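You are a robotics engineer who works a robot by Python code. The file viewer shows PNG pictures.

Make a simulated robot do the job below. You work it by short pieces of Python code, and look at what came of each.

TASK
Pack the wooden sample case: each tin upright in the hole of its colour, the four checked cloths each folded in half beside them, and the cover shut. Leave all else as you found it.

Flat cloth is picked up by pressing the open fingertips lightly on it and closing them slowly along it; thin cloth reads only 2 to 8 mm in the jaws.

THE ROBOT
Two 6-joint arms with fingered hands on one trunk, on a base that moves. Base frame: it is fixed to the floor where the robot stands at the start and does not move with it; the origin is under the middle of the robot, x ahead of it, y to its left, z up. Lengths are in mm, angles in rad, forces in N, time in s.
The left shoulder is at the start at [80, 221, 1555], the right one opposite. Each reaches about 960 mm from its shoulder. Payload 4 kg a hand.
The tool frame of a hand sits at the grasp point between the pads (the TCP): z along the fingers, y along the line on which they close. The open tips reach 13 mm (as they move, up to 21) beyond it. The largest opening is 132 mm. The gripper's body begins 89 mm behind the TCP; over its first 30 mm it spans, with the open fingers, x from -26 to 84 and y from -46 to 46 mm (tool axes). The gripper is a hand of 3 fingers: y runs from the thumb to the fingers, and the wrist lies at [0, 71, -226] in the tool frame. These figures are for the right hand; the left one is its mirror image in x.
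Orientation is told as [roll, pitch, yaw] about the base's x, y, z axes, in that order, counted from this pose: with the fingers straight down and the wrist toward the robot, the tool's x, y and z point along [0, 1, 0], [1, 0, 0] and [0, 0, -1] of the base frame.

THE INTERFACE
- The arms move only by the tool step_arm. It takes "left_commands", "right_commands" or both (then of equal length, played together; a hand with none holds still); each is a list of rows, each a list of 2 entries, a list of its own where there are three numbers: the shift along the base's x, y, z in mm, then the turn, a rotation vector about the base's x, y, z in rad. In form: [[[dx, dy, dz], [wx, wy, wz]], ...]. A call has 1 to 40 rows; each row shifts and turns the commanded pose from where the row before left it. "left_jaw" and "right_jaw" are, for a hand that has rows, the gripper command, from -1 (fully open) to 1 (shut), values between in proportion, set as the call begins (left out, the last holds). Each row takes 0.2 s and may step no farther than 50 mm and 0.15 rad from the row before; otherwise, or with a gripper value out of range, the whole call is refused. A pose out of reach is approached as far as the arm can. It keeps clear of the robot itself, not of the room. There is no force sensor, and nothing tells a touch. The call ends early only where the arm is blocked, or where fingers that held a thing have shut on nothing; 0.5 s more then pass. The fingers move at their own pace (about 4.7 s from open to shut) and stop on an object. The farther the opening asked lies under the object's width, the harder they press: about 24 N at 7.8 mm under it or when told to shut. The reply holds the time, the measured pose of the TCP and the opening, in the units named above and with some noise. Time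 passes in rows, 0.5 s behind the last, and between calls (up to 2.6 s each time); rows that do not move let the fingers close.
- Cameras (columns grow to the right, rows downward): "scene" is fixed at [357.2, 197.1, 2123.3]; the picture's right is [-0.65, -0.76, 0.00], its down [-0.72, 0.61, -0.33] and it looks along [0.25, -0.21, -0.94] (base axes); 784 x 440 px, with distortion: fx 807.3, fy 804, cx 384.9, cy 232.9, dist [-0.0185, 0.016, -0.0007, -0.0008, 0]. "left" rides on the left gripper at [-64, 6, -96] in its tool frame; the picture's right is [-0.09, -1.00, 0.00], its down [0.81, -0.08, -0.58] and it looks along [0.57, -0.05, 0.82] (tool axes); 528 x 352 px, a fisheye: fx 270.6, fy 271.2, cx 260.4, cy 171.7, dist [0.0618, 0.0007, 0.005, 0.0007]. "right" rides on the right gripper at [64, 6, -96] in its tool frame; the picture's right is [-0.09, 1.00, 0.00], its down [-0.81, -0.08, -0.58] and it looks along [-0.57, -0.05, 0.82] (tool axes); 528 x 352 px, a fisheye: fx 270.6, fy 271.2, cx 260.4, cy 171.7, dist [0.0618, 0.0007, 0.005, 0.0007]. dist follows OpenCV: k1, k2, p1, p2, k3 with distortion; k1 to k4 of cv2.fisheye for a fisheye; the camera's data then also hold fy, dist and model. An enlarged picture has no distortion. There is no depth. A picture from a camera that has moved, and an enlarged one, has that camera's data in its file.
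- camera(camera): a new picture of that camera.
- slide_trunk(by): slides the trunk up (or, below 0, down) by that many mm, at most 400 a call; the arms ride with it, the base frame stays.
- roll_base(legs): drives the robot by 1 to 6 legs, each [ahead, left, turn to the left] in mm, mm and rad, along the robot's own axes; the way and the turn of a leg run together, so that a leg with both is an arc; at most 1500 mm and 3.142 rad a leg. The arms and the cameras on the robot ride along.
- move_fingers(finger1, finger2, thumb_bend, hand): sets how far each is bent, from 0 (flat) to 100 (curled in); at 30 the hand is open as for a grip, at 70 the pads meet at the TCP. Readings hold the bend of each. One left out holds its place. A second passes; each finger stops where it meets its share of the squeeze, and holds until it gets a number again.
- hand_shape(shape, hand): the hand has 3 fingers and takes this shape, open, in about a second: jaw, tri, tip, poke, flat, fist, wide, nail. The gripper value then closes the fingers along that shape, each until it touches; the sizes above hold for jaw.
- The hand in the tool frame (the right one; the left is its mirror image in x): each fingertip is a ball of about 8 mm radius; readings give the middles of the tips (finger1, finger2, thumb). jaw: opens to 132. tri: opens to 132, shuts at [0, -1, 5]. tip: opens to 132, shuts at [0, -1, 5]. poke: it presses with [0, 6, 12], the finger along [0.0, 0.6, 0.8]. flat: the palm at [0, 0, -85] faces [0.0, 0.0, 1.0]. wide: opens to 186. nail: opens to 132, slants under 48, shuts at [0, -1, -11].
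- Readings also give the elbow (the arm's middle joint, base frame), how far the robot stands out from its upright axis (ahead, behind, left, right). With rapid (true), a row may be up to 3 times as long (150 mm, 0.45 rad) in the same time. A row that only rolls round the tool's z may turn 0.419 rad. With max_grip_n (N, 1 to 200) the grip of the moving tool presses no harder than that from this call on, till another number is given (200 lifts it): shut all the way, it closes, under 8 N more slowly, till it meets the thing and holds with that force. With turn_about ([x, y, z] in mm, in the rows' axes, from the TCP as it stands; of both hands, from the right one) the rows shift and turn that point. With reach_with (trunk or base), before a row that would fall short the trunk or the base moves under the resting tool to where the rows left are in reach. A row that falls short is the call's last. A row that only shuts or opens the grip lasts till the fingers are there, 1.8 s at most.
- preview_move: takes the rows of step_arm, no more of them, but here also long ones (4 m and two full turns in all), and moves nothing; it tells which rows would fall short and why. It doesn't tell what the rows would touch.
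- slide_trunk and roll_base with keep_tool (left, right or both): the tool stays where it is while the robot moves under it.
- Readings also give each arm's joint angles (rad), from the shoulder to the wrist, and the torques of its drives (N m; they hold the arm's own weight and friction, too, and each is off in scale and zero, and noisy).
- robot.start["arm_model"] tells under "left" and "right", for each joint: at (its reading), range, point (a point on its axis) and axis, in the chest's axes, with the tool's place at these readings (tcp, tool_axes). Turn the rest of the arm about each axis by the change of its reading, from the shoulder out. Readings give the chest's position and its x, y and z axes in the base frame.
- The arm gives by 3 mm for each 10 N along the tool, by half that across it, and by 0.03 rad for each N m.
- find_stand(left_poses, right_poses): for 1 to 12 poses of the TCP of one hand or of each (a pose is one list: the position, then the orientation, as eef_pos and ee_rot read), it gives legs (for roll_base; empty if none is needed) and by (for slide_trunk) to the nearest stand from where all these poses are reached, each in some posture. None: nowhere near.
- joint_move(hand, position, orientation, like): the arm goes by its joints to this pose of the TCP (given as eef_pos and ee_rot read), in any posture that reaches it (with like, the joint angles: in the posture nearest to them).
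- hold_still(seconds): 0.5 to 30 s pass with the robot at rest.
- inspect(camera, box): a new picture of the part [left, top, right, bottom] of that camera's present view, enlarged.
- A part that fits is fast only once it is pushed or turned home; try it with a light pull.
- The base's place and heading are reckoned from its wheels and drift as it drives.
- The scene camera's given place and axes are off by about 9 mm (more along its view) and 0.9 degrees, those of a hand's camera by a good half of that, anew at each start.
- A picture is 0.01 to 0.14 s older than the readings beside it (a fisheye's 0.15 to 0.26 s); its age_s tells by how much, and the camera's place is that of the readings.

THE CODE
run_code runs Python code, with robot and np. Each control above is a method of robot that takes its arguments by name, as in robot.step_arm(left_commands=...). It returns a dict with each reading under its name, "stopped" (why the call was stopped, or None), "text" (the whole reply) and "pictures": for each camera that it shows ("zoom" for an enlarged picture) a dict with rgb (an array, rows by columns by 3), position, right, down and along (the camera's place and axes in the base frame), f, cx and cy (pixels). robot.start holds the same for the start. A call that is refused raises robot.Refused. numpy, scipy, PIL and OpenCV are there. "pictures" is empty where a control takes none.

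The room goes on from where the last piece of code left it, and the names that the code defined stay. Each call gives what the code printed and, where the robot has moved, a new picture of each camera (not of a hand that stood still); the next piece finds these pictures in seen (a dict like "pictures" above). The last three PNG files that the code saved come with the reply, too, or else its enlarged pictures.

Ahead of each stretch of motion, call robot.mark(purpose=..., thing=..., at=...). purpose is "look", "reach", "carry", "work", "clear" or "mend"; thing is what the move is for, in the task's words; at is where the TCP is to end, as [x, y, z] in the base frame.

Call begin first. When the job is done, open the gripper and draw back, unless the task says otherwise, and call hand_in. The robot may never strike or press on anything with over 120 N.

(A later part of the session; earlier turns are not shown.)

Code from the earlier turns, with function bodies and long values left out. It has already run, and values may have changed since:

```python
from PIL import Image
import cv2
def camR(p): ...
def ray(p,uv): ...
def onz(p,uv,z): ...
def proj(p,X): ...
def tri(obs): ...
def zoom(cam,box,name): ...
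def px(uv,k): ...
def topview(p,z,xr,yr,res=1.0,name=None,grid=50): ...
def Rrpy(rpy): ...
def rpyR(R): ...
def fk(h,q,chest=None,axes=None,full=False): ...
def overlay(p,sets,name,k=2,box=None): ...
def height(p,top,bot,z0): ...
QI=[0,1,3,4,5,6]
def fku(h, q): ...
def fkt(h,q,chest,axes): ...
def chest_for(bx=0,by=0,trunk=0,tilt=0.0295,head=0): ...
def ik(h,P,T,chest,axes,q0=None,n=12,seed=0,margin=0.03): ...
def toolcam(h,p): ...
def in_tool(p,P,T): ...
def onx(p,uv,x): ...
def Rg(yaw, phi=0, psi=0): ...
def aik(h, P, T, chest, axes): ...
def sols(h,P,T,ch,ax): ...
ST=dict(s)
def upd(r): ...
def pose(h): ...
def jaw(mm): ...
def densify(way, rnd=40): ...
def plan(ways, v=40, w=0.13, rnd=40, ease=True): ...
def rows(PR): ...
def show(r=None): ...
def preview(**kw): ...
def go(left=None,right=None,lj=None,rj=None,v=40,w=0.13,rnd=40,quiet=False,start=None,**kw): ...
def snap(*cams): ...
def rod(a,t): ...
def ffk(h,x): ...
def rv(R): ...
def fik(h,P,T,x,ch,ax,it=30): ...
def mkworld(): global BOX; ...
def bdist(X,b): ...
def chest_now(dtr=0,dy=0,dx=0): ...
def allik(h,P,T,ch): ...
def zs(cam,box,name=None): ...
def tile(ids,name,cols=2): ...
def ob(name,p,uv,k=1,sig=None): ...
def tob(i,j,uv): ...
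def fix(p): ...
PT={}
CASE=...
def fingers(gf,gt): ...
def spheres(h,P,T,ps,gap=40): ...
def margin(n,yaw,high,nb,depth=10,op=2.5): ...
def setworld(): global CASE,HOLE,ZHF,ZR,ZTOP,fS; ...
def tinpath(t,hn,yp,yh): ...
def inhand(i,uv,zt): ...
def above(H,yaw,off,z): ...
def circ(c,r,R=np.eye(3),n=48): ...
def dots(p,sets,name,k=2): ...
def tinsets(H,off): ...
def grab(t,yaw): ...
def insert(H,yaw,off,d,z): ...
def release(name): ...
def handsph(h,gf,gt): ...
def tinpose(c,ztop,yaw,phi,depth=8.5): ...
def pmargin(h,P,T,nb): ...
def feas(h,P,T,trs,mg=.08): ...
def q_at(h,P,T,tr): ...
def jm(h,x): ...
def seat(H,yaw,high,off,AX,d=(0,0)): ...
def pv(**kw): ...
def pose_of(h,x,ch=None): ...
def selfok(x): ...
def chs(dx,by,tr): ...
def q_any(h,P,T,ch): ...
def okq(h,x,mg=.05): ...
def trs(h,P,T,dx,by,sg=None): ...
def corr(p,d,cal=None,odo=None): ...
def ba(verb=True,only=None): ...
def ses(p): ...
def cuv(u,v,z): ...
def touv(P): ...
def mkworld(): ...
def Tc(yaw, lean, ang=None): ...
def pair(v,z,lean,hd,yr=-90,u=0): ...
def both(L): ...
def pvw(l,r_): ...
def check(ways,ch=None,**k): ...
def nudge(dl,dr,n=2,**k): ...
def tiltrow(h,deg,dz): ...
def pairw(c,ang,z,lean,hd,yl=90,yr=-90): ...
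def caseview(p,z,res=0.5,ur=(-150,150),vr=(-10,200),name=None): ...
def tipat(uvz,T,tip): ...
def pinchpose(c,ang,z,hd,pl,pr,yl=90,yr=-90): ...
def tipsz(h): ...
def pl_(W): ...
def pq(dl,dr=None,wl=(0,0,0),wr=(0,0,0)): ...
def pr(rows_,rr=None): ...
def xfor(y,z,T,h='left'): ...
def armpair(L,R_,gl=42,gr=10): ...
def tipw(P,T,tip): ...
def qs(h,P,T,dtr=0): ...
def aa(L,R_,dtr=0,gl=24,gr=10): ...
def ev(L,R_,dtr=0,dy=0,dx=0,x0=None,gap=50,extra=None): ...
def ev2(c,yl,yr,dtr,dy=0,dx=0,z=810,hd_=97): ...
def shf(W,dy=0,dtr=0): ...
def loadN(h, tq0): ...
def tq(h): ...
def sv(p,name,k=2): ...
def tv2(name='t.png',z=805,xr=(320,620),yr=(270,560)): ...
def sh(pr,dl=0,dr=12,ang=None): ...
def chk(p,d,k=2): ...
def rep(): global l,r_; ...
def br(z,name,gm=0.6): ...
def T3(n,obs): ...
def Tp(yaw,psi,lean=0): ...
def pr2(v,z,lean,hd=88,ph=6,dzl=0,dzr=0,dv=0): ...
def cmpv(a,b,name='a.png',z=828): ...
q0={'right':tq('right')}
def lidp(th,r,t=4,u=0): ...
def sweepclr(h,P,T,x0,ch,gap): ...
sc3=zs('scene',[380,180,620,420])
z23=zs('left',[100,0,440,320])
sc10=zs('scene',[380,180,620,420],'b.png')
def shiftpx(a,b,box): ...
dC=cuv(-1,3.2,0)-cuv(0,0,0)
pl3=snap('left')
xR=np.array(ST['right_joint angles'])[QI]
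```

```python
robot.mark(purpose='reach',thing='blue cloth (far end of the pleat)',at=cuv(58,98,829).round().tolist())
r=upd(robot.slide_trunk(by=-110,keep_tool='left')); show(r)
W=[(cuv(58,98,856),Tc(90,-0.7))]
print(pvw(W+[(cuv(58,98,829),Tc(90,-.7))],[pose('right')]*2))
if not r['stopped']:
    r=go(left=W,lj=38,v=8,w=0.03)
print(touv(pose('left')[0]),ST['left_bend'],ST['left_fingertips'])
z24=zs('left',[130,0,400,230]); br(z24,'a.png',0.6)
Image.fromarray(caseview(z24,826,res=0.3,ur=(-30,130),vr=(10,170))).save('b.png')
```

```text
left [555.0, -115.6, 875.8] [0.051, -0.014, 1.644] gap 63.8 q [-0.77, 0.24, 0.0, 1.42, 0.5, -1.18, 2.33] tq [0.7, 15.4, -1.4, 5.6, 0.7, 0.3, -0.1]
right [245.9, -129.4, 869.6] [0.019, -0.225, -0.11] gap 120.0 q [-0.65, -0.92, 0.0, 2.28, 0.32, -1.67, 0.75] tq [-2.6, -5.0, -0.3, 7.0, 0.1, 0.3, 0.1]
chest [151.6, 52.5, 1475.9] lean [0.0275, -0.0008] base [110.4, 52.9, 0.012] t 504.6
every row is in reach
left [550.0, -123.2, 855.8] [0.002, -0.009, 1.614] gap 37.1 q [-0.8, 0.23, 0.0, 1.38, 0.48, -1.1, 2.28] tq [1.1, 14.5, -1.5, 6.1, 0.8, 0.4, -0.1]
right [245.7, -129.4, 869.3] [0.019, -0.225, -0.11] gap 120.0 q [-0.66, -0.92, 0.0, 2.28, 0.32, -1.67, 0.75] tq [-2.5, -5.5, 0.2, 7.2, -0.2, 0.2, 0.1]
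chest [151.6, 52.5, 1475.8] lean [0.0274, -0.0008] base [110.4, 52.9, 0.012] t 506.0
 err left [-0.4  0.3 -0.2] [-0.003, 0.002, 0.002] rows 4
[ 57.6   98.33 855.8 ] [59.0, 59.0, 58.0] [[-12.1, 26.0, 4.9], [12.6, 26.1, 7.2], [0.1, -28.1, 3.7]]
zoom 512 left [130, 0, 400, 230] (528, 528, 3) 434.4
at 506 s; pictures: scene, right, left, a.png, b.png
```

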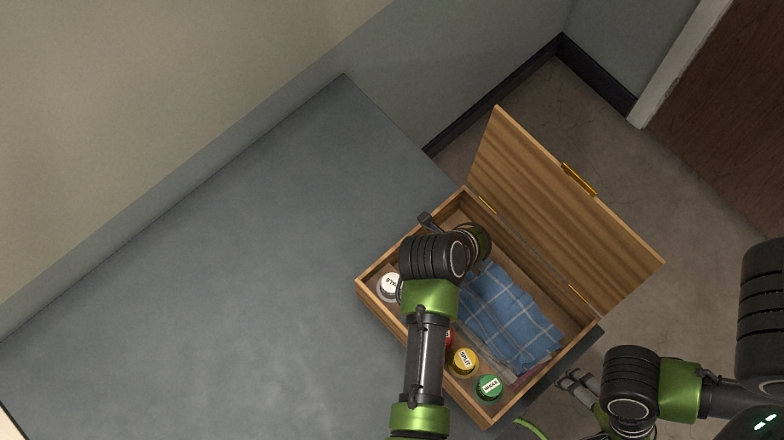

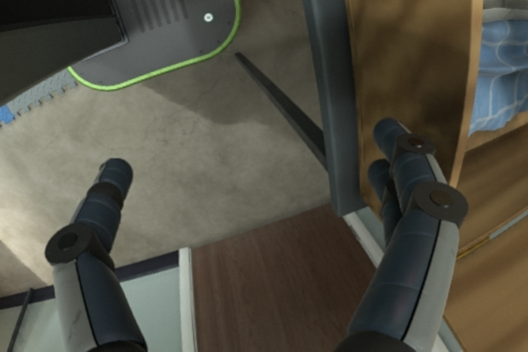

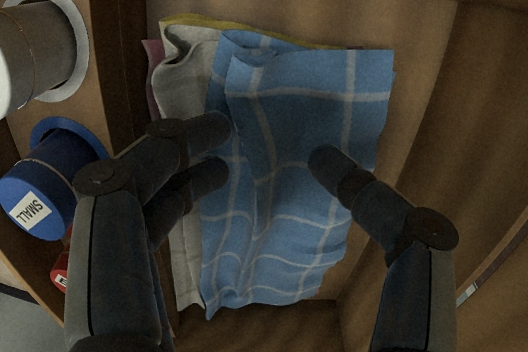

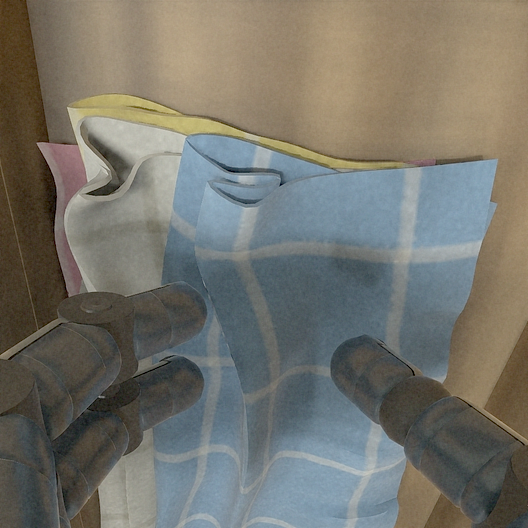

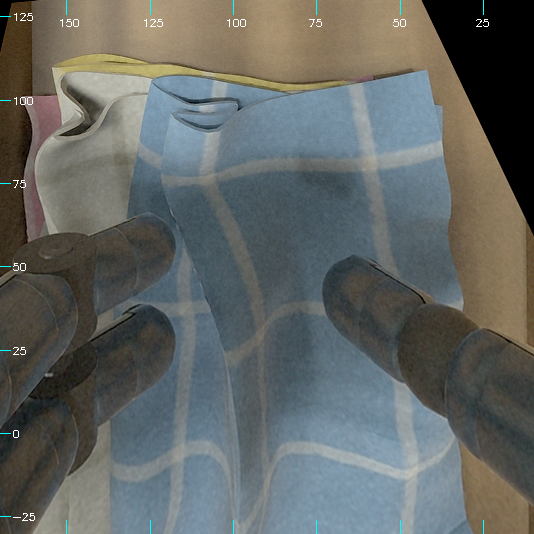

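```python
Tq=Tc(110,-1.0)
W=[(cuv(64,97,847),Tq),(cuv(64,97,831),Tq)]
check({'left':[pose('left')]+W},gap=40); print(pvw(W,[pose('right')]*2))
q0['left']=tq('left')
r=go(left=W,v=6,w=0.1,rnd=3)
print(loadN('left',q0['left']),tipsz('left'),ST['left_bend'],ST['left_fingertips'])
z25=zs('left',[130,0,400,230]); br(z25,'a.png',0.6)
```

```text
left n 5 ikerr 0.0 margin(j,row) (0.31, 6, 4) step 0.13 end [-0.84, 0.22, 1.32, 0.26, -0.88, 2.68] {'wallF': (22, 16, 5), 'wallR': (30, 58, 0), 'table': (14, 48, 5), 'rack': (7, 35, 5), 'tins': (12, 39, 3)}
every row is in reach
left [557.0, -124.5, 831.8] [-0.002, -0.019, 1.962] gap 37.4 q [-0.83, 0.22, 0.0, 1.31, 0.26, -0.89, 2.68] tq [1.2, 14.9, -2.1, 5.4, 0.6, 0.5, -0.1]
right [245.7, -129.4, 869.3] [0.019, -0.225, -0.11] gap 120.0 q [-0.66, -0.92, 0.0, 2.28, 0.32, -1.67, 0.75] tq [-2.4, -5.6, 0.9, 6.8, 0.1, 0.1, 0.2]
chest [151.5, 52.4, 1475.9] lean [0.0274, -0.0009] base [110.4, 52.9, 0.012] t 508.0
 err left [ 0.5 -0.2  0.8] [0.001, 0.005, 0.001] rows 8
[-2.1  2.   3.1] [827.4 827.6 827.6] [59.0, 59.0, 58.0] [[-11.8, 27.1, 4.9], [11.9, 27.5, 4.7], [0.1, -28.1, 3.7]]
zoom 513 left [130, 0, 400, 230] (528, 528, 3) 434.4
at 508 s; pictures: scene, left, a.png
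```

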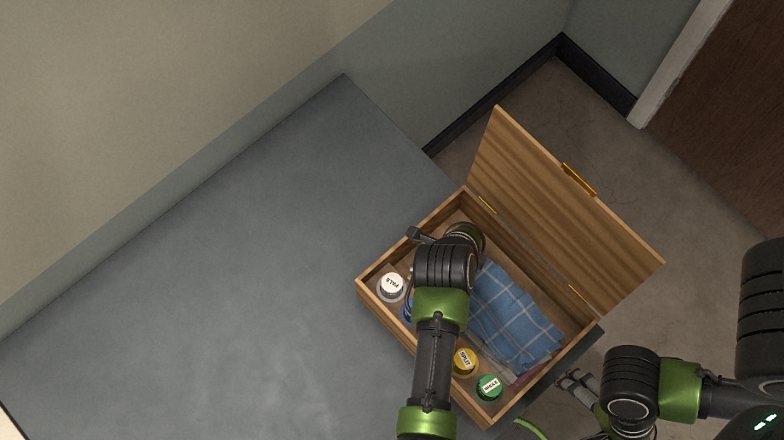

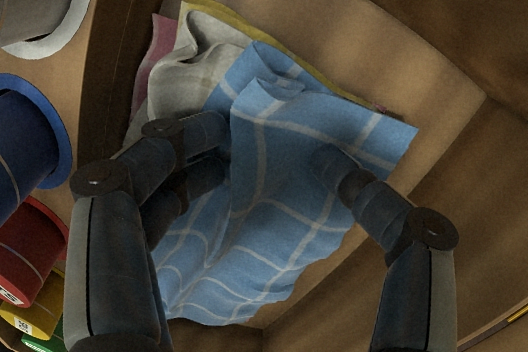

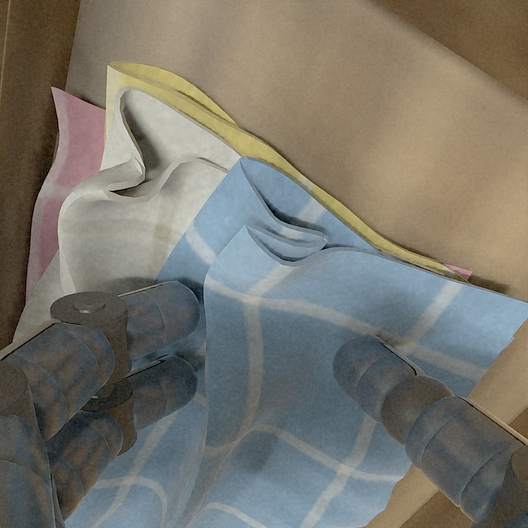

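```python
robot.mark(purpose='work',thing='blue cloth (spread the pleat flat)',at=cuv(64,97,829).round().tolist())
r=upd(robot.step_arm(left_commands=[[[0,0,-1.2],[0,0,0]]]*2)); show(r)
F=loadN('left',q0['left']); print(F,tipsz('left'),ST['left_bend'],ST['left_fingertips'])
if np.linalg.norm(F)<12 and not r['stopped']:
    r=upd(robot.move_fingers(thumb_bend=46,hand='left')); show(r)
    print(loadN('left',q0['left']),tipsz('left'),ST['left_bend'],ST['left_fingertips'])
z26=zs('left',[130,0,430,230]); br(z26,'a.png',0.6)
pl4=snap('left'); sc11=zs('scene',[380,180,620,420])
Image.fromarray(np.hstack([caseview(x,826,res=0.4,ur=(-150,150),vr=(0,175)) for x in (sc11,pl4)])).save('b.png')
```

```text
left [557.1, -124.5, 830.5] [-0.004, -0.019, 1.962] gap 37.6 q [-0.83, 0.22, 0.0, 1.31, 0.26, -0.88, 2.68] tq [1.6, 12.7, -1.2, 5.3, 0.4, 0.3, -0.2]
right [245.5, -129.4, 869.2] [0.019, -0.225, -0.11] gap 120.0 q [-0.66, -0.92, 0.0, 2.27, 0.32, -1.67, 0.75] tq [-1.9, -5.1, 0.1, 6.8, -0.1, 0.1, 0.3]
chest [151.3, 52.5, 1475.9] lean [0.0272, -0.0008] base [110.4, 52.9, 0.012] t 508.6
[-0.  -1.6  1.7] [826.2 826.3 826.3] [59.0, 59.0, 58.0] [[-11.8, 27.1, 4.9], [11.9, 27.5, 4.7], [0.1, -28.1, 3.7]]
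left [557.1, -124.3, 829.9] [-0.002, -0.016, 1.962] gap 59.8 q [-0.83, 0.22, 0.0, 1.31, 0.27, -0.88, 2.67] tq [0.4, 13.4, -1.6, 5.0, 0.4, 0.4, -0.1]
right [245.5, -129.2, 869.2] [0.019, -0.225, -0.11] gap 120.0 q [-0.65, -0.92, 0.0, 2.27, 0.32, -1.67, 0.75] tq [-3.1, -5.9, 0.0, 7.1, -0.1, 0.3, 0.1]
chest [151.1, 52.7, 1475.9] lean [0.0272, -0.0007] base [110.4, 52.9, 0.012] t 509.7
[-0.2  1.5  3.6] [825.5 825.6 824.9] [59.0, 59.0, 47.0] [[-11.8, 27.1, 4.9], [11.9, 27.5, 4.7], [0.4, -47.2, 4.2]]
zoom 514 left [130, 0, 430, 230] (528, 528, 3) 381.1
pic 515 left
zoom 516 scene [380, 180, 620, 420] (443, 784, 3) 1480.6
at 510 s; pictures: scene, left, a.png, b.png
```

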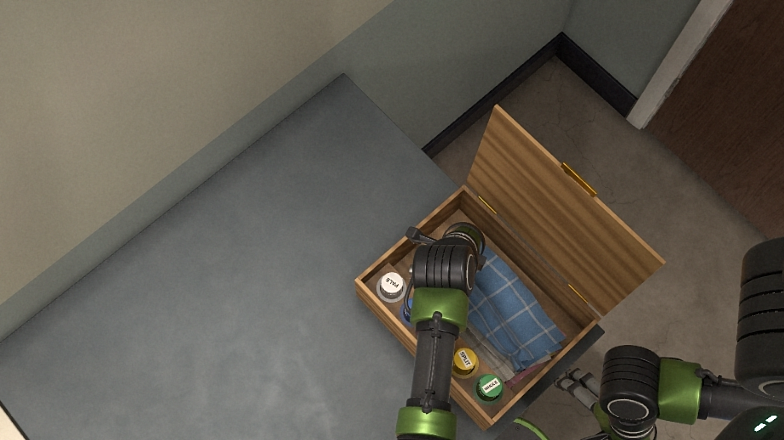

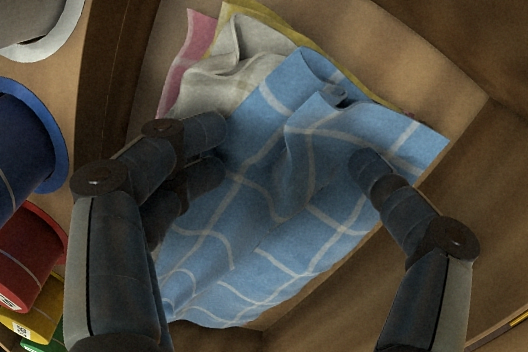

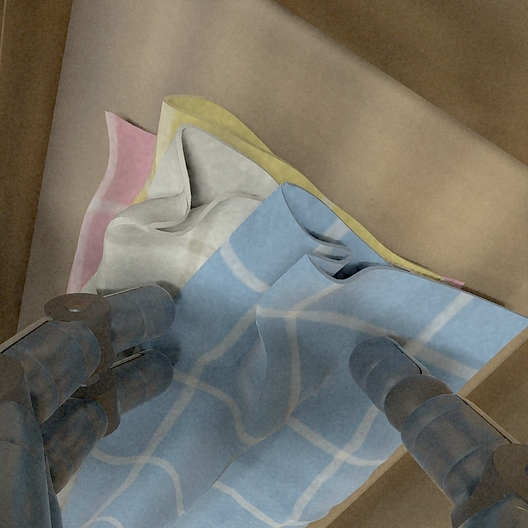

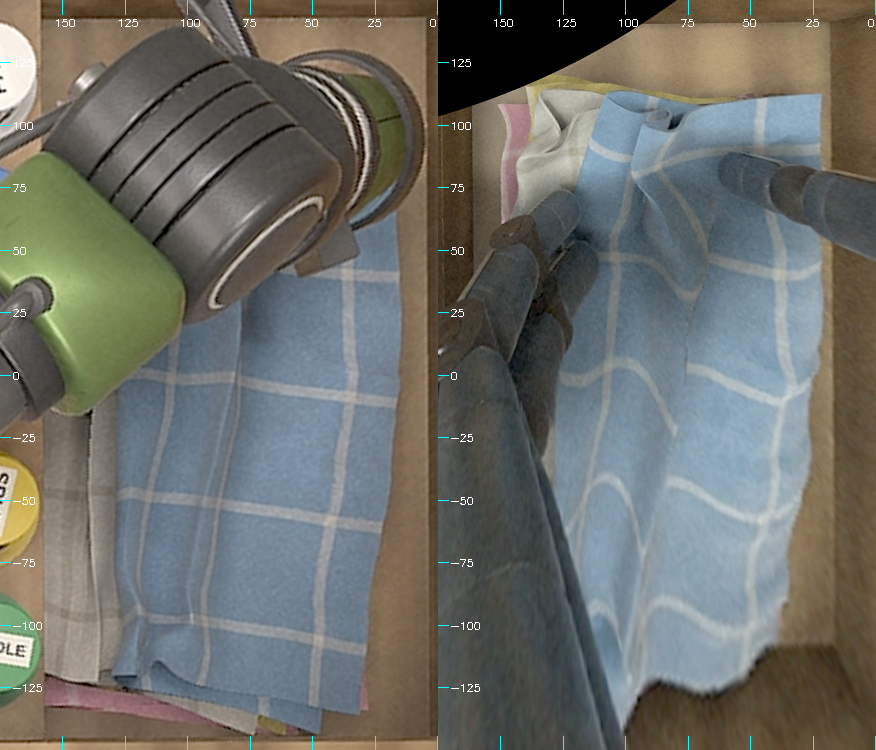

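```python
robot.mark(purpose='mend',thing='blue cloth (spread the pleat flat)',at=cuv(66,78,828).round().tolist())
Tq=Tc(100,1.5)
W=[(cuv(65,92,858),Tc(107,0)),(cuv(66,78,856),Tq),(cuv(66,78,846),Tq)]
check({'left':[pose('left')]+W+[(cuv(66,78,828.4),Tq)]},gap=46); print(pvw(W+[(cuv(66,78,828.4),Tq)],[pose('right')]*4))
r=go(left=[(cuv(64,96,846),Tc(110,-1))],v=10,quiet=True)
r=go(left=W,lj=42,v=9,rnd=6)
print(touv(pose('left')[0]),ST['left_bend'],ST['left_fingertips'])
q0['left']=tq('left')
z27=zs('left',[130,0,430,230]); br(z27,'a.png',0.6)
pl5=snap('left'); im=caseview(pl5,826,res=0.3,ur=(-30,130),vr=(0,160)).copy()
P,T=pose('left')
for f in np.array(ST['left_fingertips']):
    w=touv(P+T@f); cv2.circle(im,(int((160-w[1])/0.3),int((130-w[0])/0.3)),26,(255,0,0),1)
Image.fromarray(im).save('b.png')
```

```text
left n 4 ikerr 0.0 margin(j,row) (0.35, 6, 1) step 0.11 end [-0.82, 0.26, 1.24, 0.44, -0.89, 2.42] {'wallF': (15, 16, 4), 'wallR': (11, 58, 3), 'lid': (24, 58, 3), 'table': (11, 19, 4), 'rack': (5, 35, 0), 'tins': (11, 39, 0)}
every row is in reach
left [558.6, -142.9, 845.9] [-0.002, 0.023, 1.785] gap 42.6 q [-0.83, 0.25, 0.0, 1.31, 0.41, -0.94, 2.45] tq [0.8, 15.8, -1.5, 5.6, 0.7, 0.5, -0.2]
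right [245.7, -129.4, 869.2] [0.019, -0.225, -0.11] gap 120.0 q [-0.66, -0.92, 0.0, 2.28, 0.32, -1.67, 0.75] tq [-1.9, -5.5, 0.3, 6.0, 0.0, 0.2, 0.0]
chest [151.6, 52.4, 1475.8] lean [0.0275, -0.0009] base [110.4, 52.9, 0.012] t 512.4
 err left [-0.6  0.3 -0.1] [0.004, -0.006, -0.002] rows 5
[ 65.37  78.29 845.9 ] [57.0, 58.0, 57.0] [[-11.9, 29.1, 4.8], [11.5, 27.4, 4.9], [0.4, -29.3, 3.6]]
zoom 517 left [130, 0, 430, 230] (528, 528, 3) 381.1
pic 518 left
at 512 s; pictures: scene, left, a.png, b.png
```

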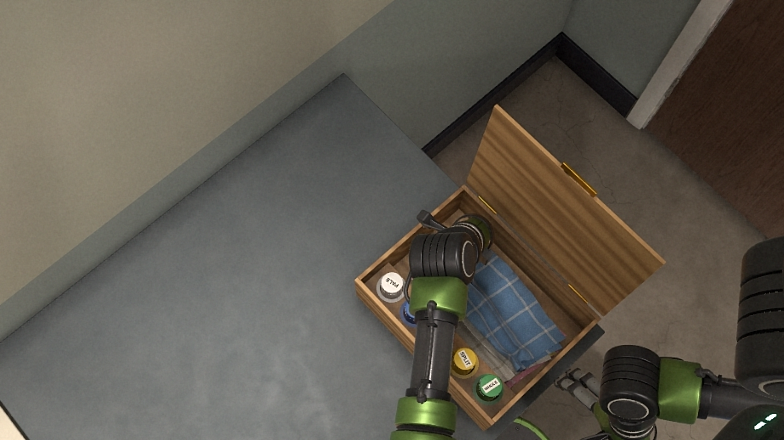

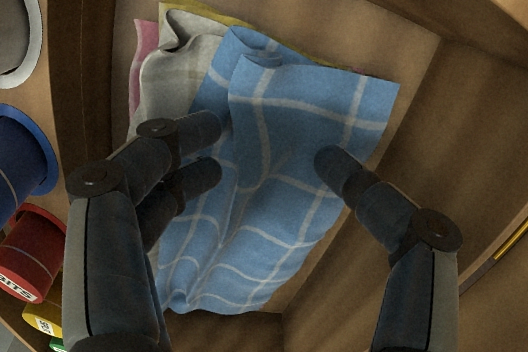

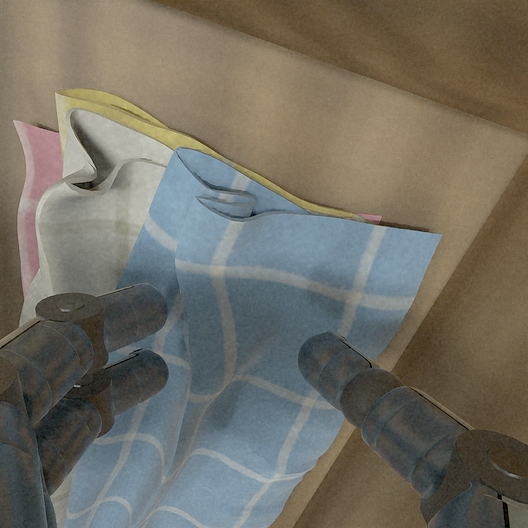

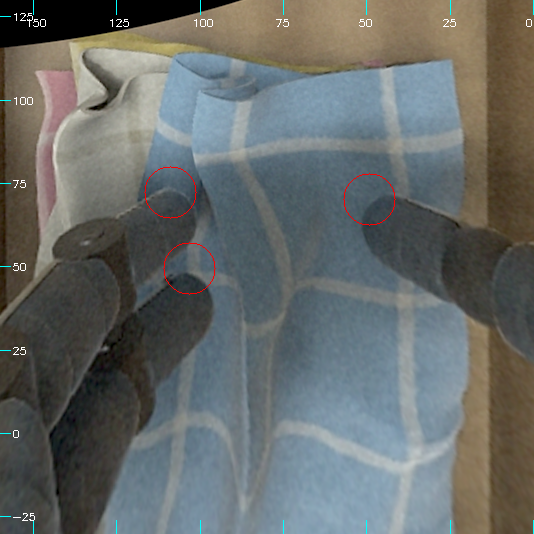

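```python
r=go(left=[(cuv(66,78,836),Tq),(cuv(66,78,828.2),Tq)],v=5,rnd=2)
F=loadN('left',q0['left']); print(F,tipsz('left'),ST['left_bend'],ST['left_fingertips'])
if np.linalg.norm(F)<14 and not r['stopped'] and np.linalg.norm(pose('left')[0]-cuv(66,78,828.2))<2.5:
    robot.mark(purpose='work',thing='blue cloth (spread the pleat flat)',at=cuv(66,78,828).round().tolist())
    r=upd(robot.move_fingers(finger1=46,finger2=46,hand='left')); show(r)
    print(loadN('left',q0['left']),tipsz('left'),ST['left_bend'],ST['left_fingertips'])
z28=zs('left',[100,0,430,230]); br(z28,'a.png',0.6)
pl6=snap('left'); sc12=zs('scene',[380,180,620,420])
Image.fromarray(np.hstack([caseview(x,826,res=0.4,ur=(-150,150),vr=(0,175)) for x in (sc12,pl6)])).save('b.png')
```

```text
left [559.7, -143.2, 829.9] [0.007, 0.028, 1.787] gap 41.9 q [-0.82, 0.26, 0.0, 1.24, 0.44, -0.9, 2.42] tq [0.5, 14.1, -1.4, 4.9, 0.4, 0.4, -0.1]
right [245.4, -129.3, 869.2] [0.019, -0.225, -0.11] gap 120.0 q [-0.65, -0.92, 0.0, 2.27, 0.32, -1.67, 0.75] tq [-1.7, -5.8, 0.4, 6.2, -0.2, 0.0, 0.1]
chest [151.0, 52.7, 1475.9] lean [0.0271, -0.0007] base [110.4, 52.9, 0.012] t 513.9
 err left [ 0.5 -0.   1.7] [-0.003, 0.002, 0.0] rows 5
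[ 0.9 -0.5  1.6] [824.2 824.3 827.1] [57.0, 58.0, 57.0] [[-11.9, 29.1, 4.8], [12.7, 29.1, 4.9], [0.4, -29.3, 3.6]]
left [560.2, -144.0, 830.0] [0.005, 0.028, 1.787] gap 61.1 q [-0.82, 0.26, 0.0, 1.24, 0.44, -0.9, 2.42] tq [0.8, 12.6, -1.8, 4.3, 0.2, 0.0, -0.0]
right [245.6, -129.4, 869.2] [0.019, -0.225, -0.11] gap 120.0 q [-0.66, -0.92, 0.0, 2.27, 0.32, -1.67, 0.75] tq [-2.4, -5.7, 0.1, 6.5, -0.1, 0.1, 0.0]
chest [151.3, 52.3, 1475.9] lean [0.0272, -0.001] base [110.5, 52.9, 0.012] t 514.9
[ 1.9 -2.8  1.4] [824.2 824.1 825.6] [48.0, 47.0, 58.0] [[-11.7, 44.5, 4.5], [12.3, 45.1, 4.7], [0.0, -29.3, 5.2]]
zoom 519 left [100, 0, 430, 230] (528, 528, 3) 340.8
pic 520 left
zoom 521 scene [380, 180, 620, 420] (443, 784, 3) 1480.6
at 515 s; pictures: scene, left, a.png, b.png
```

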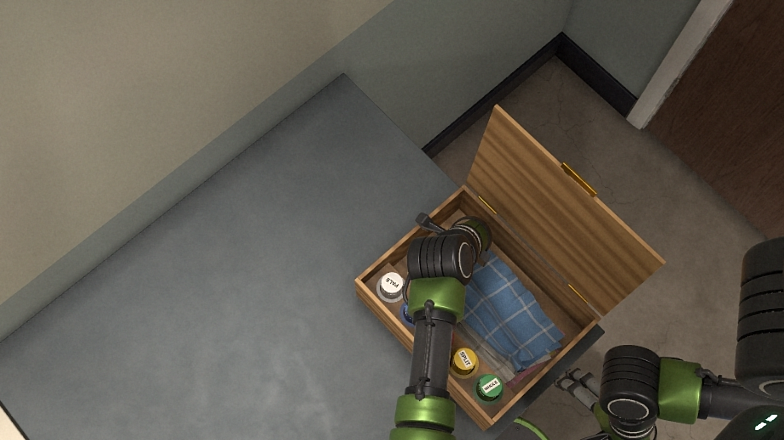

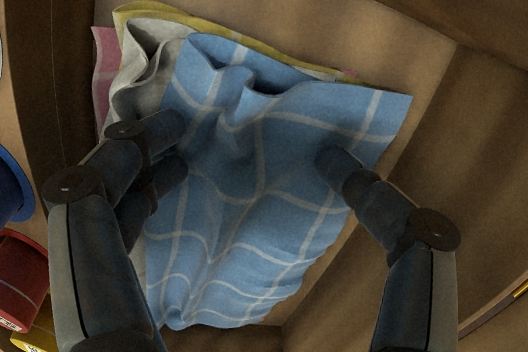

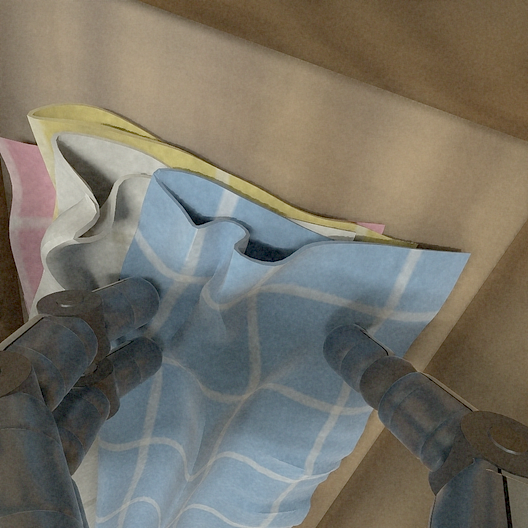

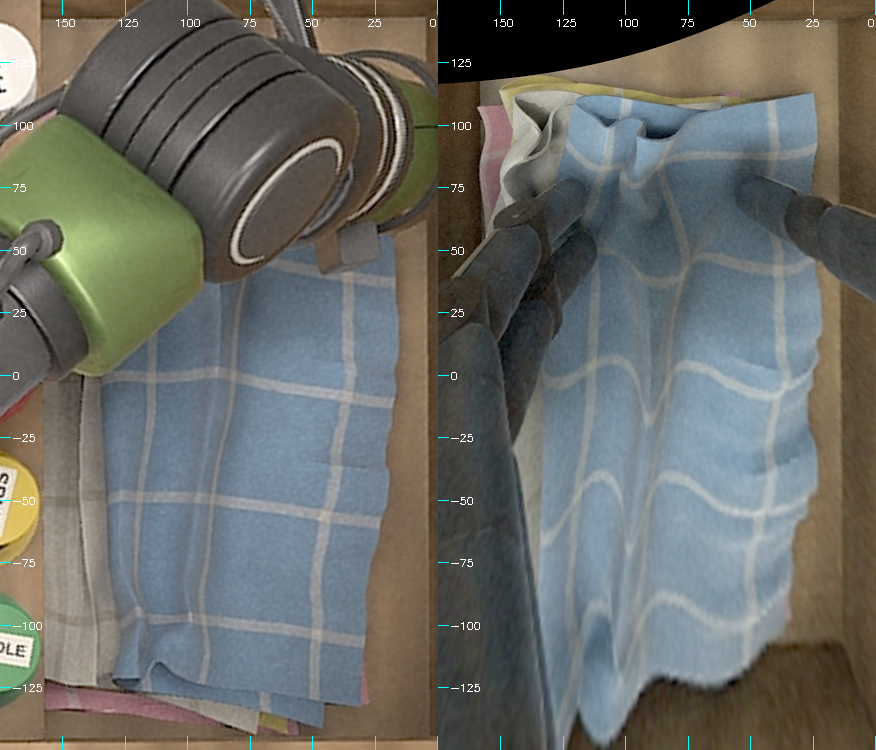

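```python
r=upd(robot.move_fingers(finger1=41,finger2=41,thumb_bend=54,hand='left')); show(r)
print(loadN('left',q0['left']),tipsz('left'),ST['left_bend'],ST['left_fingertips'])
z29=zs('left',[80,0,450,230]); br(z29,'a.png',0.6)
pl7=snap('left'); sc13=zs('scene',[380,180,620,420])
Image.fromarray(np.hstack([caseview(x,826,res=0.4,ur=(-150,150),vr=(0,175)) for x in (sc13,pl7)])).save('b.png')
```

```text
left [560.1, -144.0, 829.8] [0.005, 0.024, 1.787] gap 75.5 q [-0.82, 0.27, 0.0, 1.24, 0.44, -0.9, 2.42] tq [1.4, 12.7, -1.6, 4.2, 0.3, 0.1, -0.1]
right [245.6, -129.5, 869.2] [0.019, -0.225, -0.11] gap 120.0 q [-0.66, -0.92, 0.0, 2.27, 0.32, -1.67, 0.75] tq [-2.6, -5.1, 0.3, 6.7, -0.1, 0.2, -0.0]
chest [151.3, 52.2, 1475.9] lean [0.0273, -0.0011] base [110.4, 52.9, 0.012] t 515.8
[ 1.1 -3.1  1.8] [823.2 823.  826.5] [42.0, 42.0, 55.0] [[-11.9, 55.5, 5.2], [12.4, 54.5, 5.6], [-0.3, -34.4, 4.1]]
zoom 522 left [80, 0, 450, 230] (528, 528, 3) 293.7
pic 523 left
zoom 524 scene [380, 180, 620, 420] (443, 784, 3) 1480.6
at 516 s; pictures: scene, left, a.png, b.png
```

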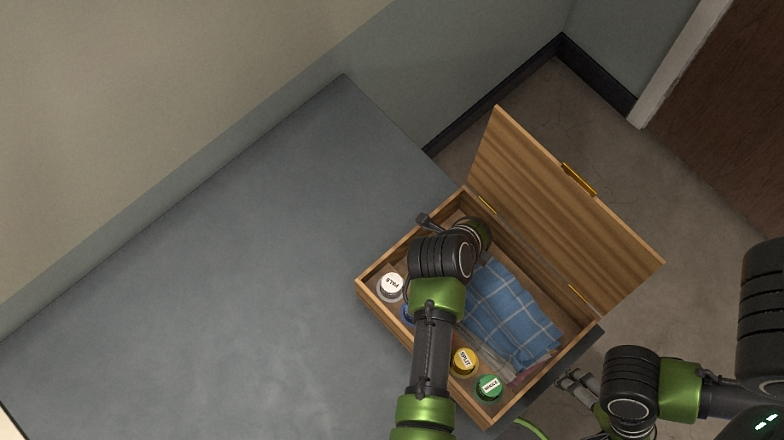

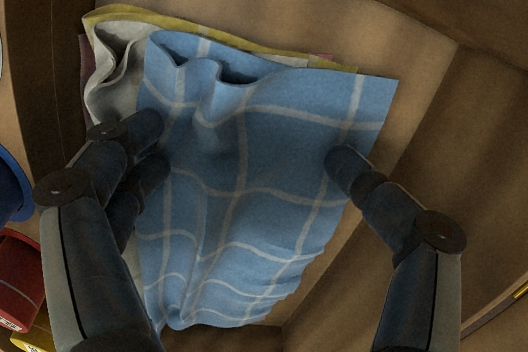

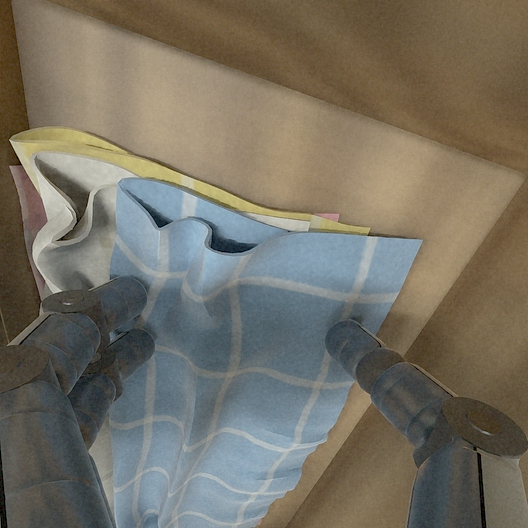

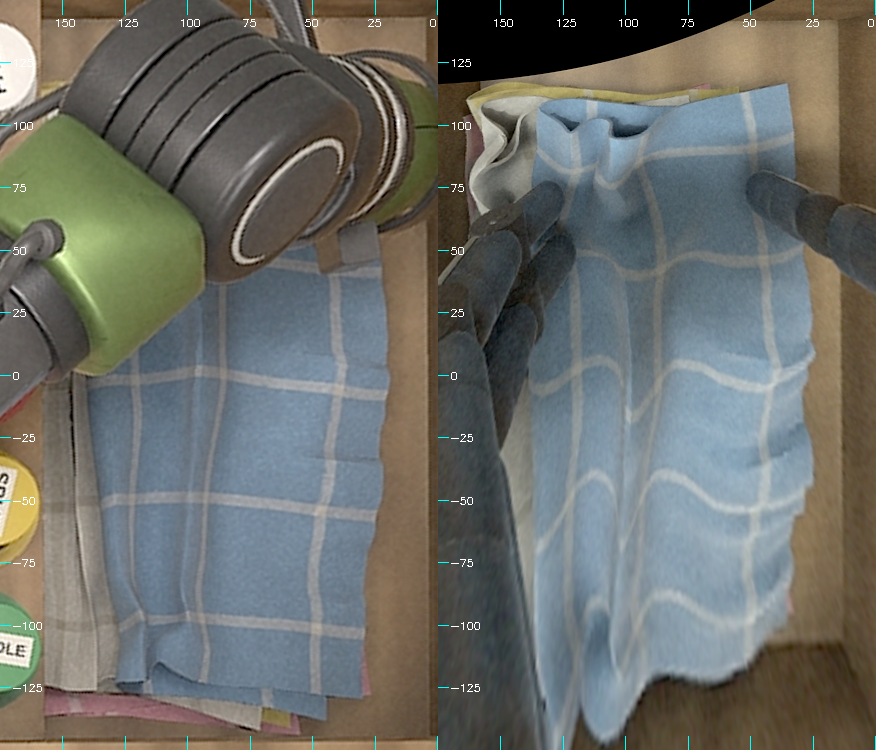

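```python
print('hinge',touv(PT['hgA']+dC),touv(PT['hgB']+dC),touv(PT['kFLt']+dC),touv(PT['kFRt']+dC))
# tab corners from the scene camera, on the lid's inner plane
zt_=zs('scene',[545,145,625,215],'a.png')
Tg=Tc(90,20)
pre=lidp(95.5,236)-Tg[:,2]*70
WL=[(cuv(66,80,850),Tc(100,1.5)),(cuv(62,100,945),Tc(96,5)),(cuv(45,105,1080),Tc(92,13)),(cuv(25,75,1205),Tc(90,20)),(pre+[0,0,8],Tg)]
print(touv(pre))
check({'left':[pose('left')]+WL,'right':[pose('right')]*6},gap=60); print(pvw(WL,[pose('right')]*5))
```

```text
hinge [120.53  -9.33 901.2 ] [ 80.18  -9.16 901.58] [152.09 232.66 900.16] [152.    -7.18 900.47]
zoom 525 scene [545, 145, 625, 215] (443, 784, 3) 5080.7
[   0.     -9.66 1201.31]
left n 13 ikerr 0.0 margin(j,row) (0.23, 6, 13) step 0.15 end [-0.95, 0.48, 1.99, 0.49, -1.51, 2.77] {'wallF': (16, 16, 0), 'wallR': (7, 58, 0), 'lid': (22, 58, 1), 'table': (13, 19, 0), 'rack': (18, 37, 0), 'tins': (23, 39, 1)}
right n 13 ikerr 0.0 margin(j,row) (0.23, 2, 1) step 0.00 end [-0.66, -0.92, 2.27, 0.32, -1.67, 0.75] {'wallN': (38, 30, 13)}
arm-arm 132 at row 13
every row is in reach
at 516 s; pictures: scene, a.png
```

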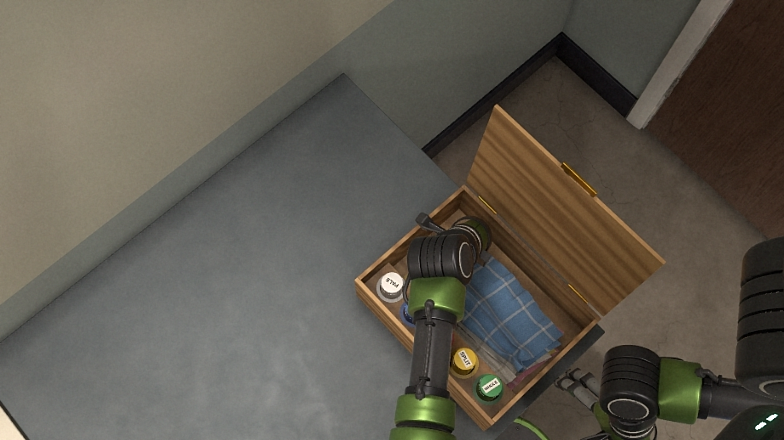

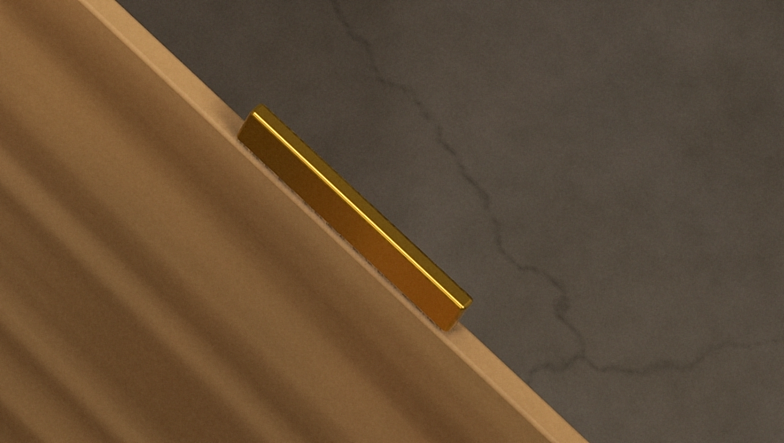

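```python
robot.mark(purpose='reach',thing='cover (brass tab)',at=lidp(95.5,236).round().tolist())
r=go(left=[(cuv(66,79,850),Tc(100,1.5))],v=12,quiet=True)
r=go(left=[(cuv(62,100,945),Tc(96,5)),(cuv(50,104,1030),Tc(93,10))],lj=44,v=36)
z30=zs('left',[110,0,400,200]); br(z30,'a.png',0.6)
pl8=snap('left'); sc14=zs('scene',[380,180,620,420],'b.png')
```

```text
left [543.2, -117.2, 1031.2] [0.01, 0.18, 1.669] gap 44.3 q [-0.75, 0.18, 0.0, 1.91, 0.55, -1.39, 2.49] tq [0.6, 13.9, -1.7, 5.4, 0.7, 0.5, -0.1]
right [245.7, -129.4, 869.2] [0.019, -0.225, -0.11] gap 120.0 q [-0.65, -0.92, 0.0, 2.28, 0.32, -1.67, 0.75] tq [-2.8, -5.3, 0.4, 5.6, 0.0, 0.1, 0.1]
chest [151.6, 52.5, 1475.8] lean [0.0275, -0.0008] base [110.4, 52.9, 0.012] t 518.9
 err left [1.  0.6 1.2] [-0.006, 0.0, 0.003] rows 7
zoom 526 left [110, 0, 400, 200] (528, 528, 3) 399.2
pic 527 left
zoom 528 scene [380, 180, 620, 420] (443, 784, 3) 1480.6
at 519 s; pictures: scene, left, a.png, b.png
```

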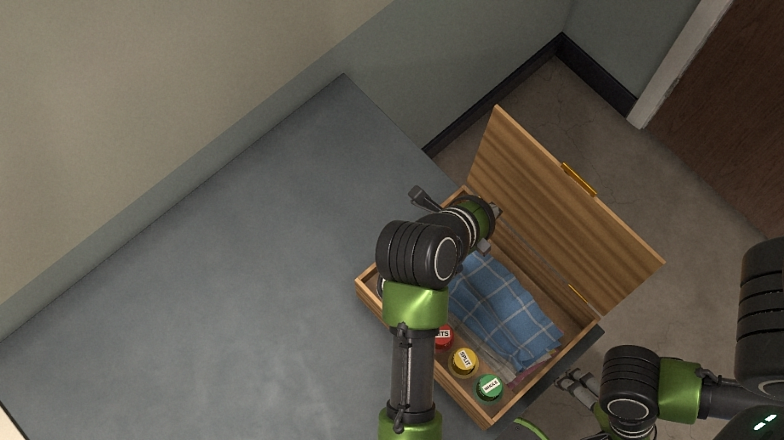

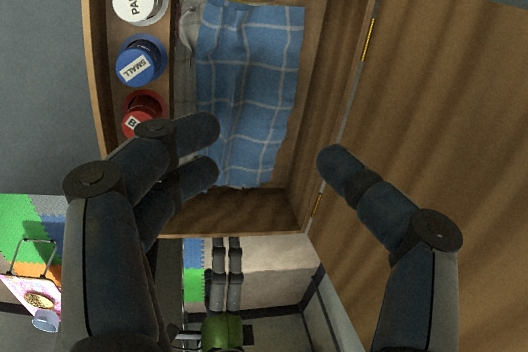

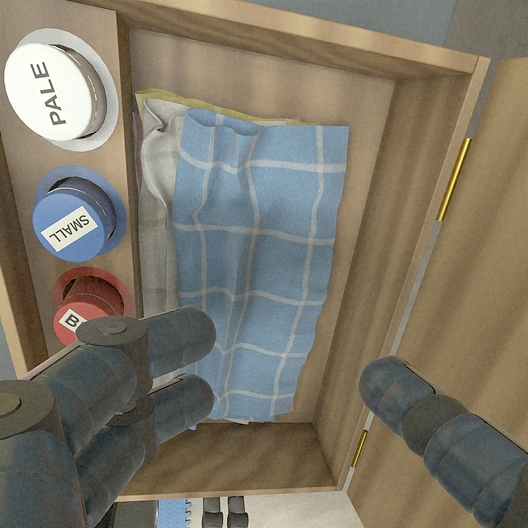

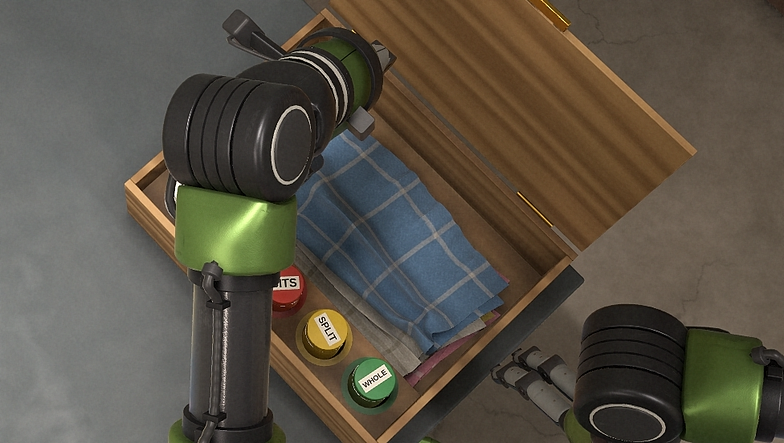

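```python
Image.fromarray(np.hstack([caseview(x,826,res=0.4,ur=(-150,150),vr=(0,175)) for x in (sc14,pl8)])).save('c.png')
WL=[(cuv(38,98,1130),Tc(91,16)),(cuv(22,65,1205),Tc(90,20)),(pre+[0,0,10],Tg)]
check({'left':[pose('left')]+WL},gap=44); print(pvw(WL,[pose('right')]*3))
r=go(left=WL,v=36)
pl9=snap('left'); z31=zs('left',[180,60,380,260]); br(z31,'a.png',0.7)
zt2=zs('scene',[545,145,625,215],'b.png')
```

```text
left n 8 ikerr 0.0 margin(j,row) (0.23, 6, 8) step 0.07 end [-0.95, 0.49, 1.99, 0.49, -1.51, 2.77] {}
every row is in reach
left [496.7, -233.4, 1210.5] [0.004, 0.346, 1.609] gap 44.3 q [-0.95, 0.49, 0.0, 1.99, 0.49, -1.52, 2.77] tq [0.1, 17.9, -1.5, 4.0, 0.4, 0.8, -0.1]
right [245.7, -129.7, 869.2] [0.019, -0.225, -0.11] gap 120.0 q [-0.66, -0.92, 0.0, 2.28, 0.32, -1.67, 0.75] tq [-1.9, -4.6, -0.2, 6.8, 0.0, 0.1, 0.2]
chest [151.5, 51.6, 1475.8] lean [0.0274, -0.0014] base [110.4, 52.9, 0.012] t 521.2
 err left [-0.2  0.1 -0.8] [0.003, 0.004, -0.005] rows 9
pic 529 left
zoom 530 left [180, 60, 380, 260] (528, 528, 3) 649.9
zoom 531 scene [545, 145, 625, 215] (443, 784, 3) 5080.7
at 521 s; pictures: scene, left, c.png, a.png, b.png
```

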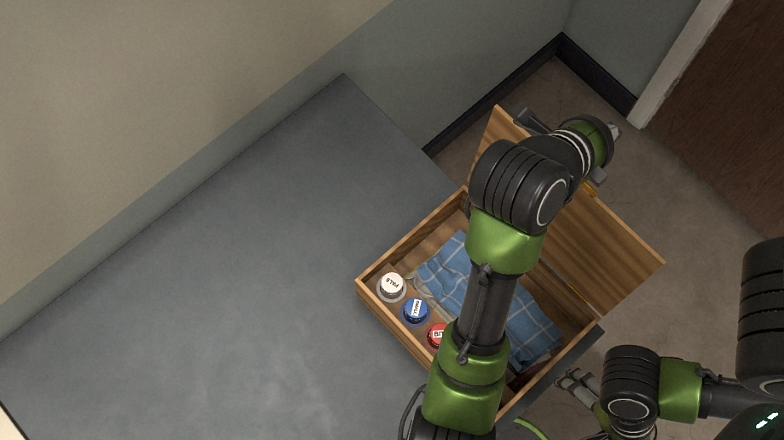

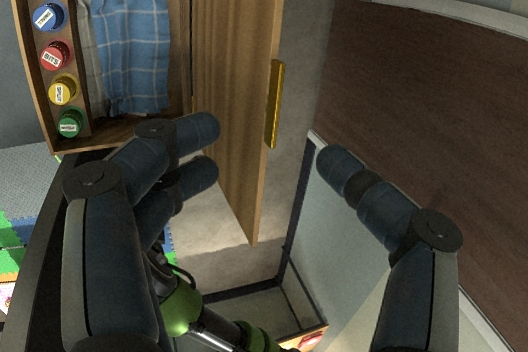

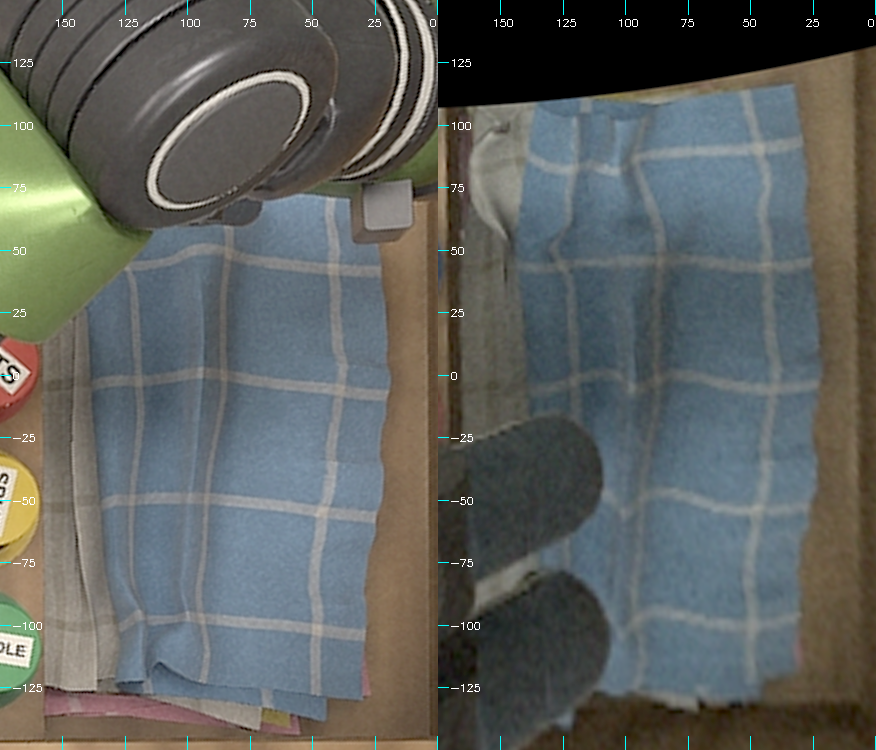

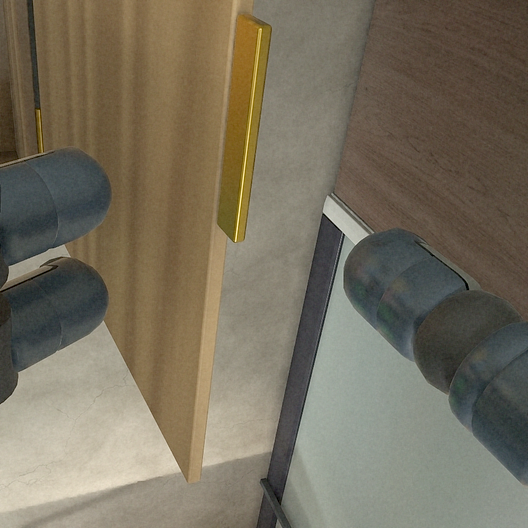

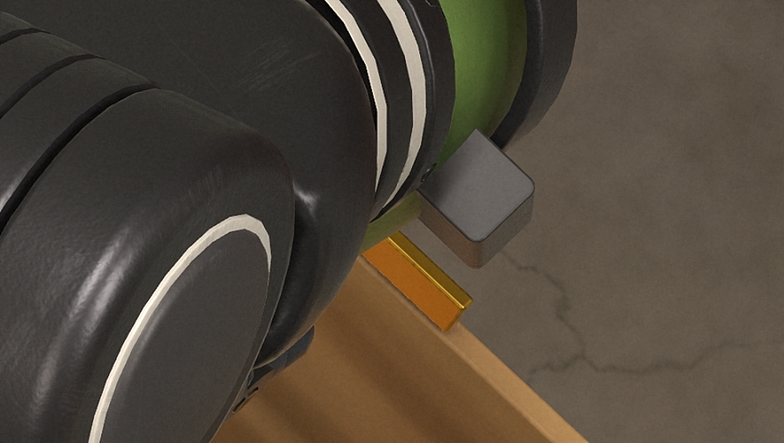

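```python
HG=np.array([-8.5,901.])
def lidc(X):
    w=touv(X); d=w[1:]-HG; return w.round(1),round(np.hypot(*d),1),round(np.degrees(np.arctan2(d[1],d[0])),1)
for n,a,b in [('near top in',(463,309),(235,241)),('near top out',(472,300),(244,241)),('far top in',(254,113),(261,24)),('far top out',(262,104),(271,27)),('near base',(446,331),(219,226)),('far base',(237,137),(238,15))]:
    X,e=tri([(fix(zt_),a),(fix(z31),b)]); print(n,lidc(X),e)
zc_=zs('scene',[640,240,690,280],'a.png')
```

```text
near top in (array([ -28.9,  -34.9, 1155. ]), np.float64(255.4), np.float64(95.9)) [1.0, 1.0]
near top out (array([ -28.9,  -37.4, 1155.7]), np.float64(256.3), np.float64(96.5)) [1.0, 1.0]
far top in (array([  29.7,  -33.7, 1156.6]), np.float64(256.9), np.float64(95.6)) [0.8, 0.8]
far top out (array([  29.7,  -35.2, 1159.1]), np.float64(259.4), np.float64(95.9)) [0.7, 0.7]
near base (array([ -29. ,  -33.4, 1145.7]), np.float64(245.9), np.float64(95.8)) [1.2, 1.2]
far base (array([  29.7,  -31.5, 1147.7]), np.float64(247.8), np.float64(95.3)) [0.9, 0.9]
zoom 532 scene [640, 240, 690, 280] (443, 784, 3) 8880.5
at 521 s; pictures: a.png
```

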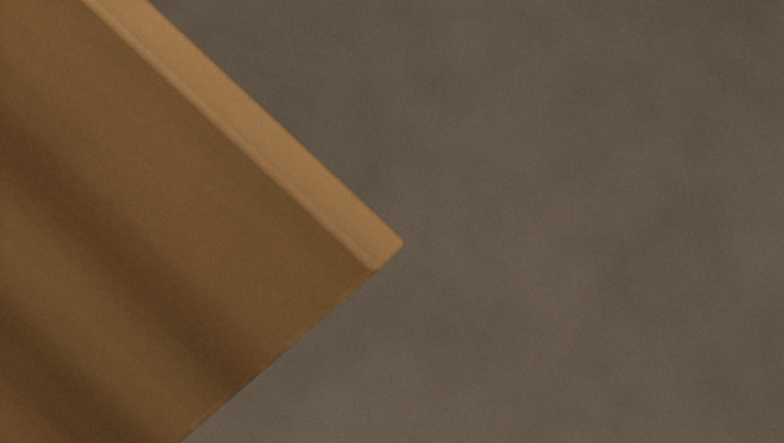

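```python
HG=np.array([-9.0,901.])
def lamf(th): return float(np.interp(th,[0,95.5],[58,20]))
def forkpose(th,rf=None,tf=-8,g=18):
    # pose whose finger balls lie at (rf,tf) in the cover's frame
    if rf is None: rf=np.interp(th,[9,20,50,95.5],[251,236,232,218])
    T=Tc(90,lamf(th)); return lidp(th,rf,tf)-T@np.array([0,g,5.]),T
def lidclear(P,T,th,g):
    S=fingers(g,g); W=np.array([touv(w) for w in P+S[:,:3]@T.T])[:,1:]-HG; a=np.radians(th)
    r_=W@[np.cos(a),np.sin(a)]; t_=W@[-np.sin(a),np.cos(a)]
    def bd(r0,r1,t0,t1): return np.hypot(np.maximum(np.maximum(r0-r_,r_-r1),0),np.maximum(np.maximum(t0-t_,t_-t1),0))-S[:,3]
    d=np.minimum(bd(0,242,0,8),bd(242,255,1.5,6.5)); nf=len(S)*2//3
    return round(d[:nf].min(),1),round(d[nf:].min(),1)
ths=[95.5,90,84,75,65,55,45,35,27,20,14,9,5,2,0]
ARC=[forkpose(t) for t in ths]
for t,(P,T) in zip(ths,ARC): print(t,touv(P).round(1),lidclear(P,T,t,18))
E=forkpose(95.5,tf=-12); print('engage',touv(E[0]),lidclear(*E,95.5,30))
check({'left':[pose('left'),E]+ARC,'right':[pose('right')]*(len(ARC)+2)},gap=20,skip=('lid','tab'))
print(pvw([E]+ARC,[pose('right')]*(len(ARC)+1)))
```

```text
95.5 [   0.   -37.1 1129.6] (np.float64(0.2), np.float64(8.3))
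90 [  -0.   -15.8 1132.1] (np.float64(0.2), np.float64(9.1))
84 [  -0.     7.8 1132.5] (np.float64(0.2), np.float64(10.0))
75 [  -0.    43.3 1128.5] (np.float64(0.1), np.float64(10.9))
65 [   0.    81.8 1117.5] (np.float64(0.1), np.float64(11.7))
55 [   0.   118.1 1099.8] (np.float64(0.0), np.float64(12.0))
45 [   0.   150.6 1075.3] (np.float64(-0.0), np.float64(11.9))
35 [  -0.   177.8 1044.8] (np.float64(-0.1), np.float64(11.4))
27 [  -0.   195.5 1017.2] (np.float64(-0.1), np.float64(10.8))
20 [ -0.  207.8 991.2] (np.float64(-0.2), np.float64(10.0))
14 [  0.  222.9 969.6] (np.float64(0.2), np.float64(9.2))
9 [  0.  233.8 949.9] (np.float64(1.3), np.float64(8.4))
5 [ -0.  235.8 932.6] (np.float64(1.3), np.float64(7.7))
2 [  0.  236.6 919.6] (np.float64(1.2), np.float64(7.2))
0 [ -0.  236.7 910.9] (np.float64(1.2), np.float64(6.8))
engage [   0.    -33.15 1130.  ] (np.float64(15.0), np.float64(15.1))
left n 13 ikerr 0.1 margin(j,row) (0.25, 6, 1) step 0.20 end [-0.13, -0.25, 1.57, 1.75, -1.45, 1.26] {'wallL': (2, 19, 13), 'rack': (27, 18, 13), 'tins': (22, 48, 13)}
right n 13 ikerr 0.0 margin(j,row) (0.23, 2, 1) step 0.00 end [-0.66, -0.92, 2.28, 0.32, -1.67, 0.76] {}
arm-arm 132 at row 0
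every row is in reach
at 521 s; pictures: scene
```

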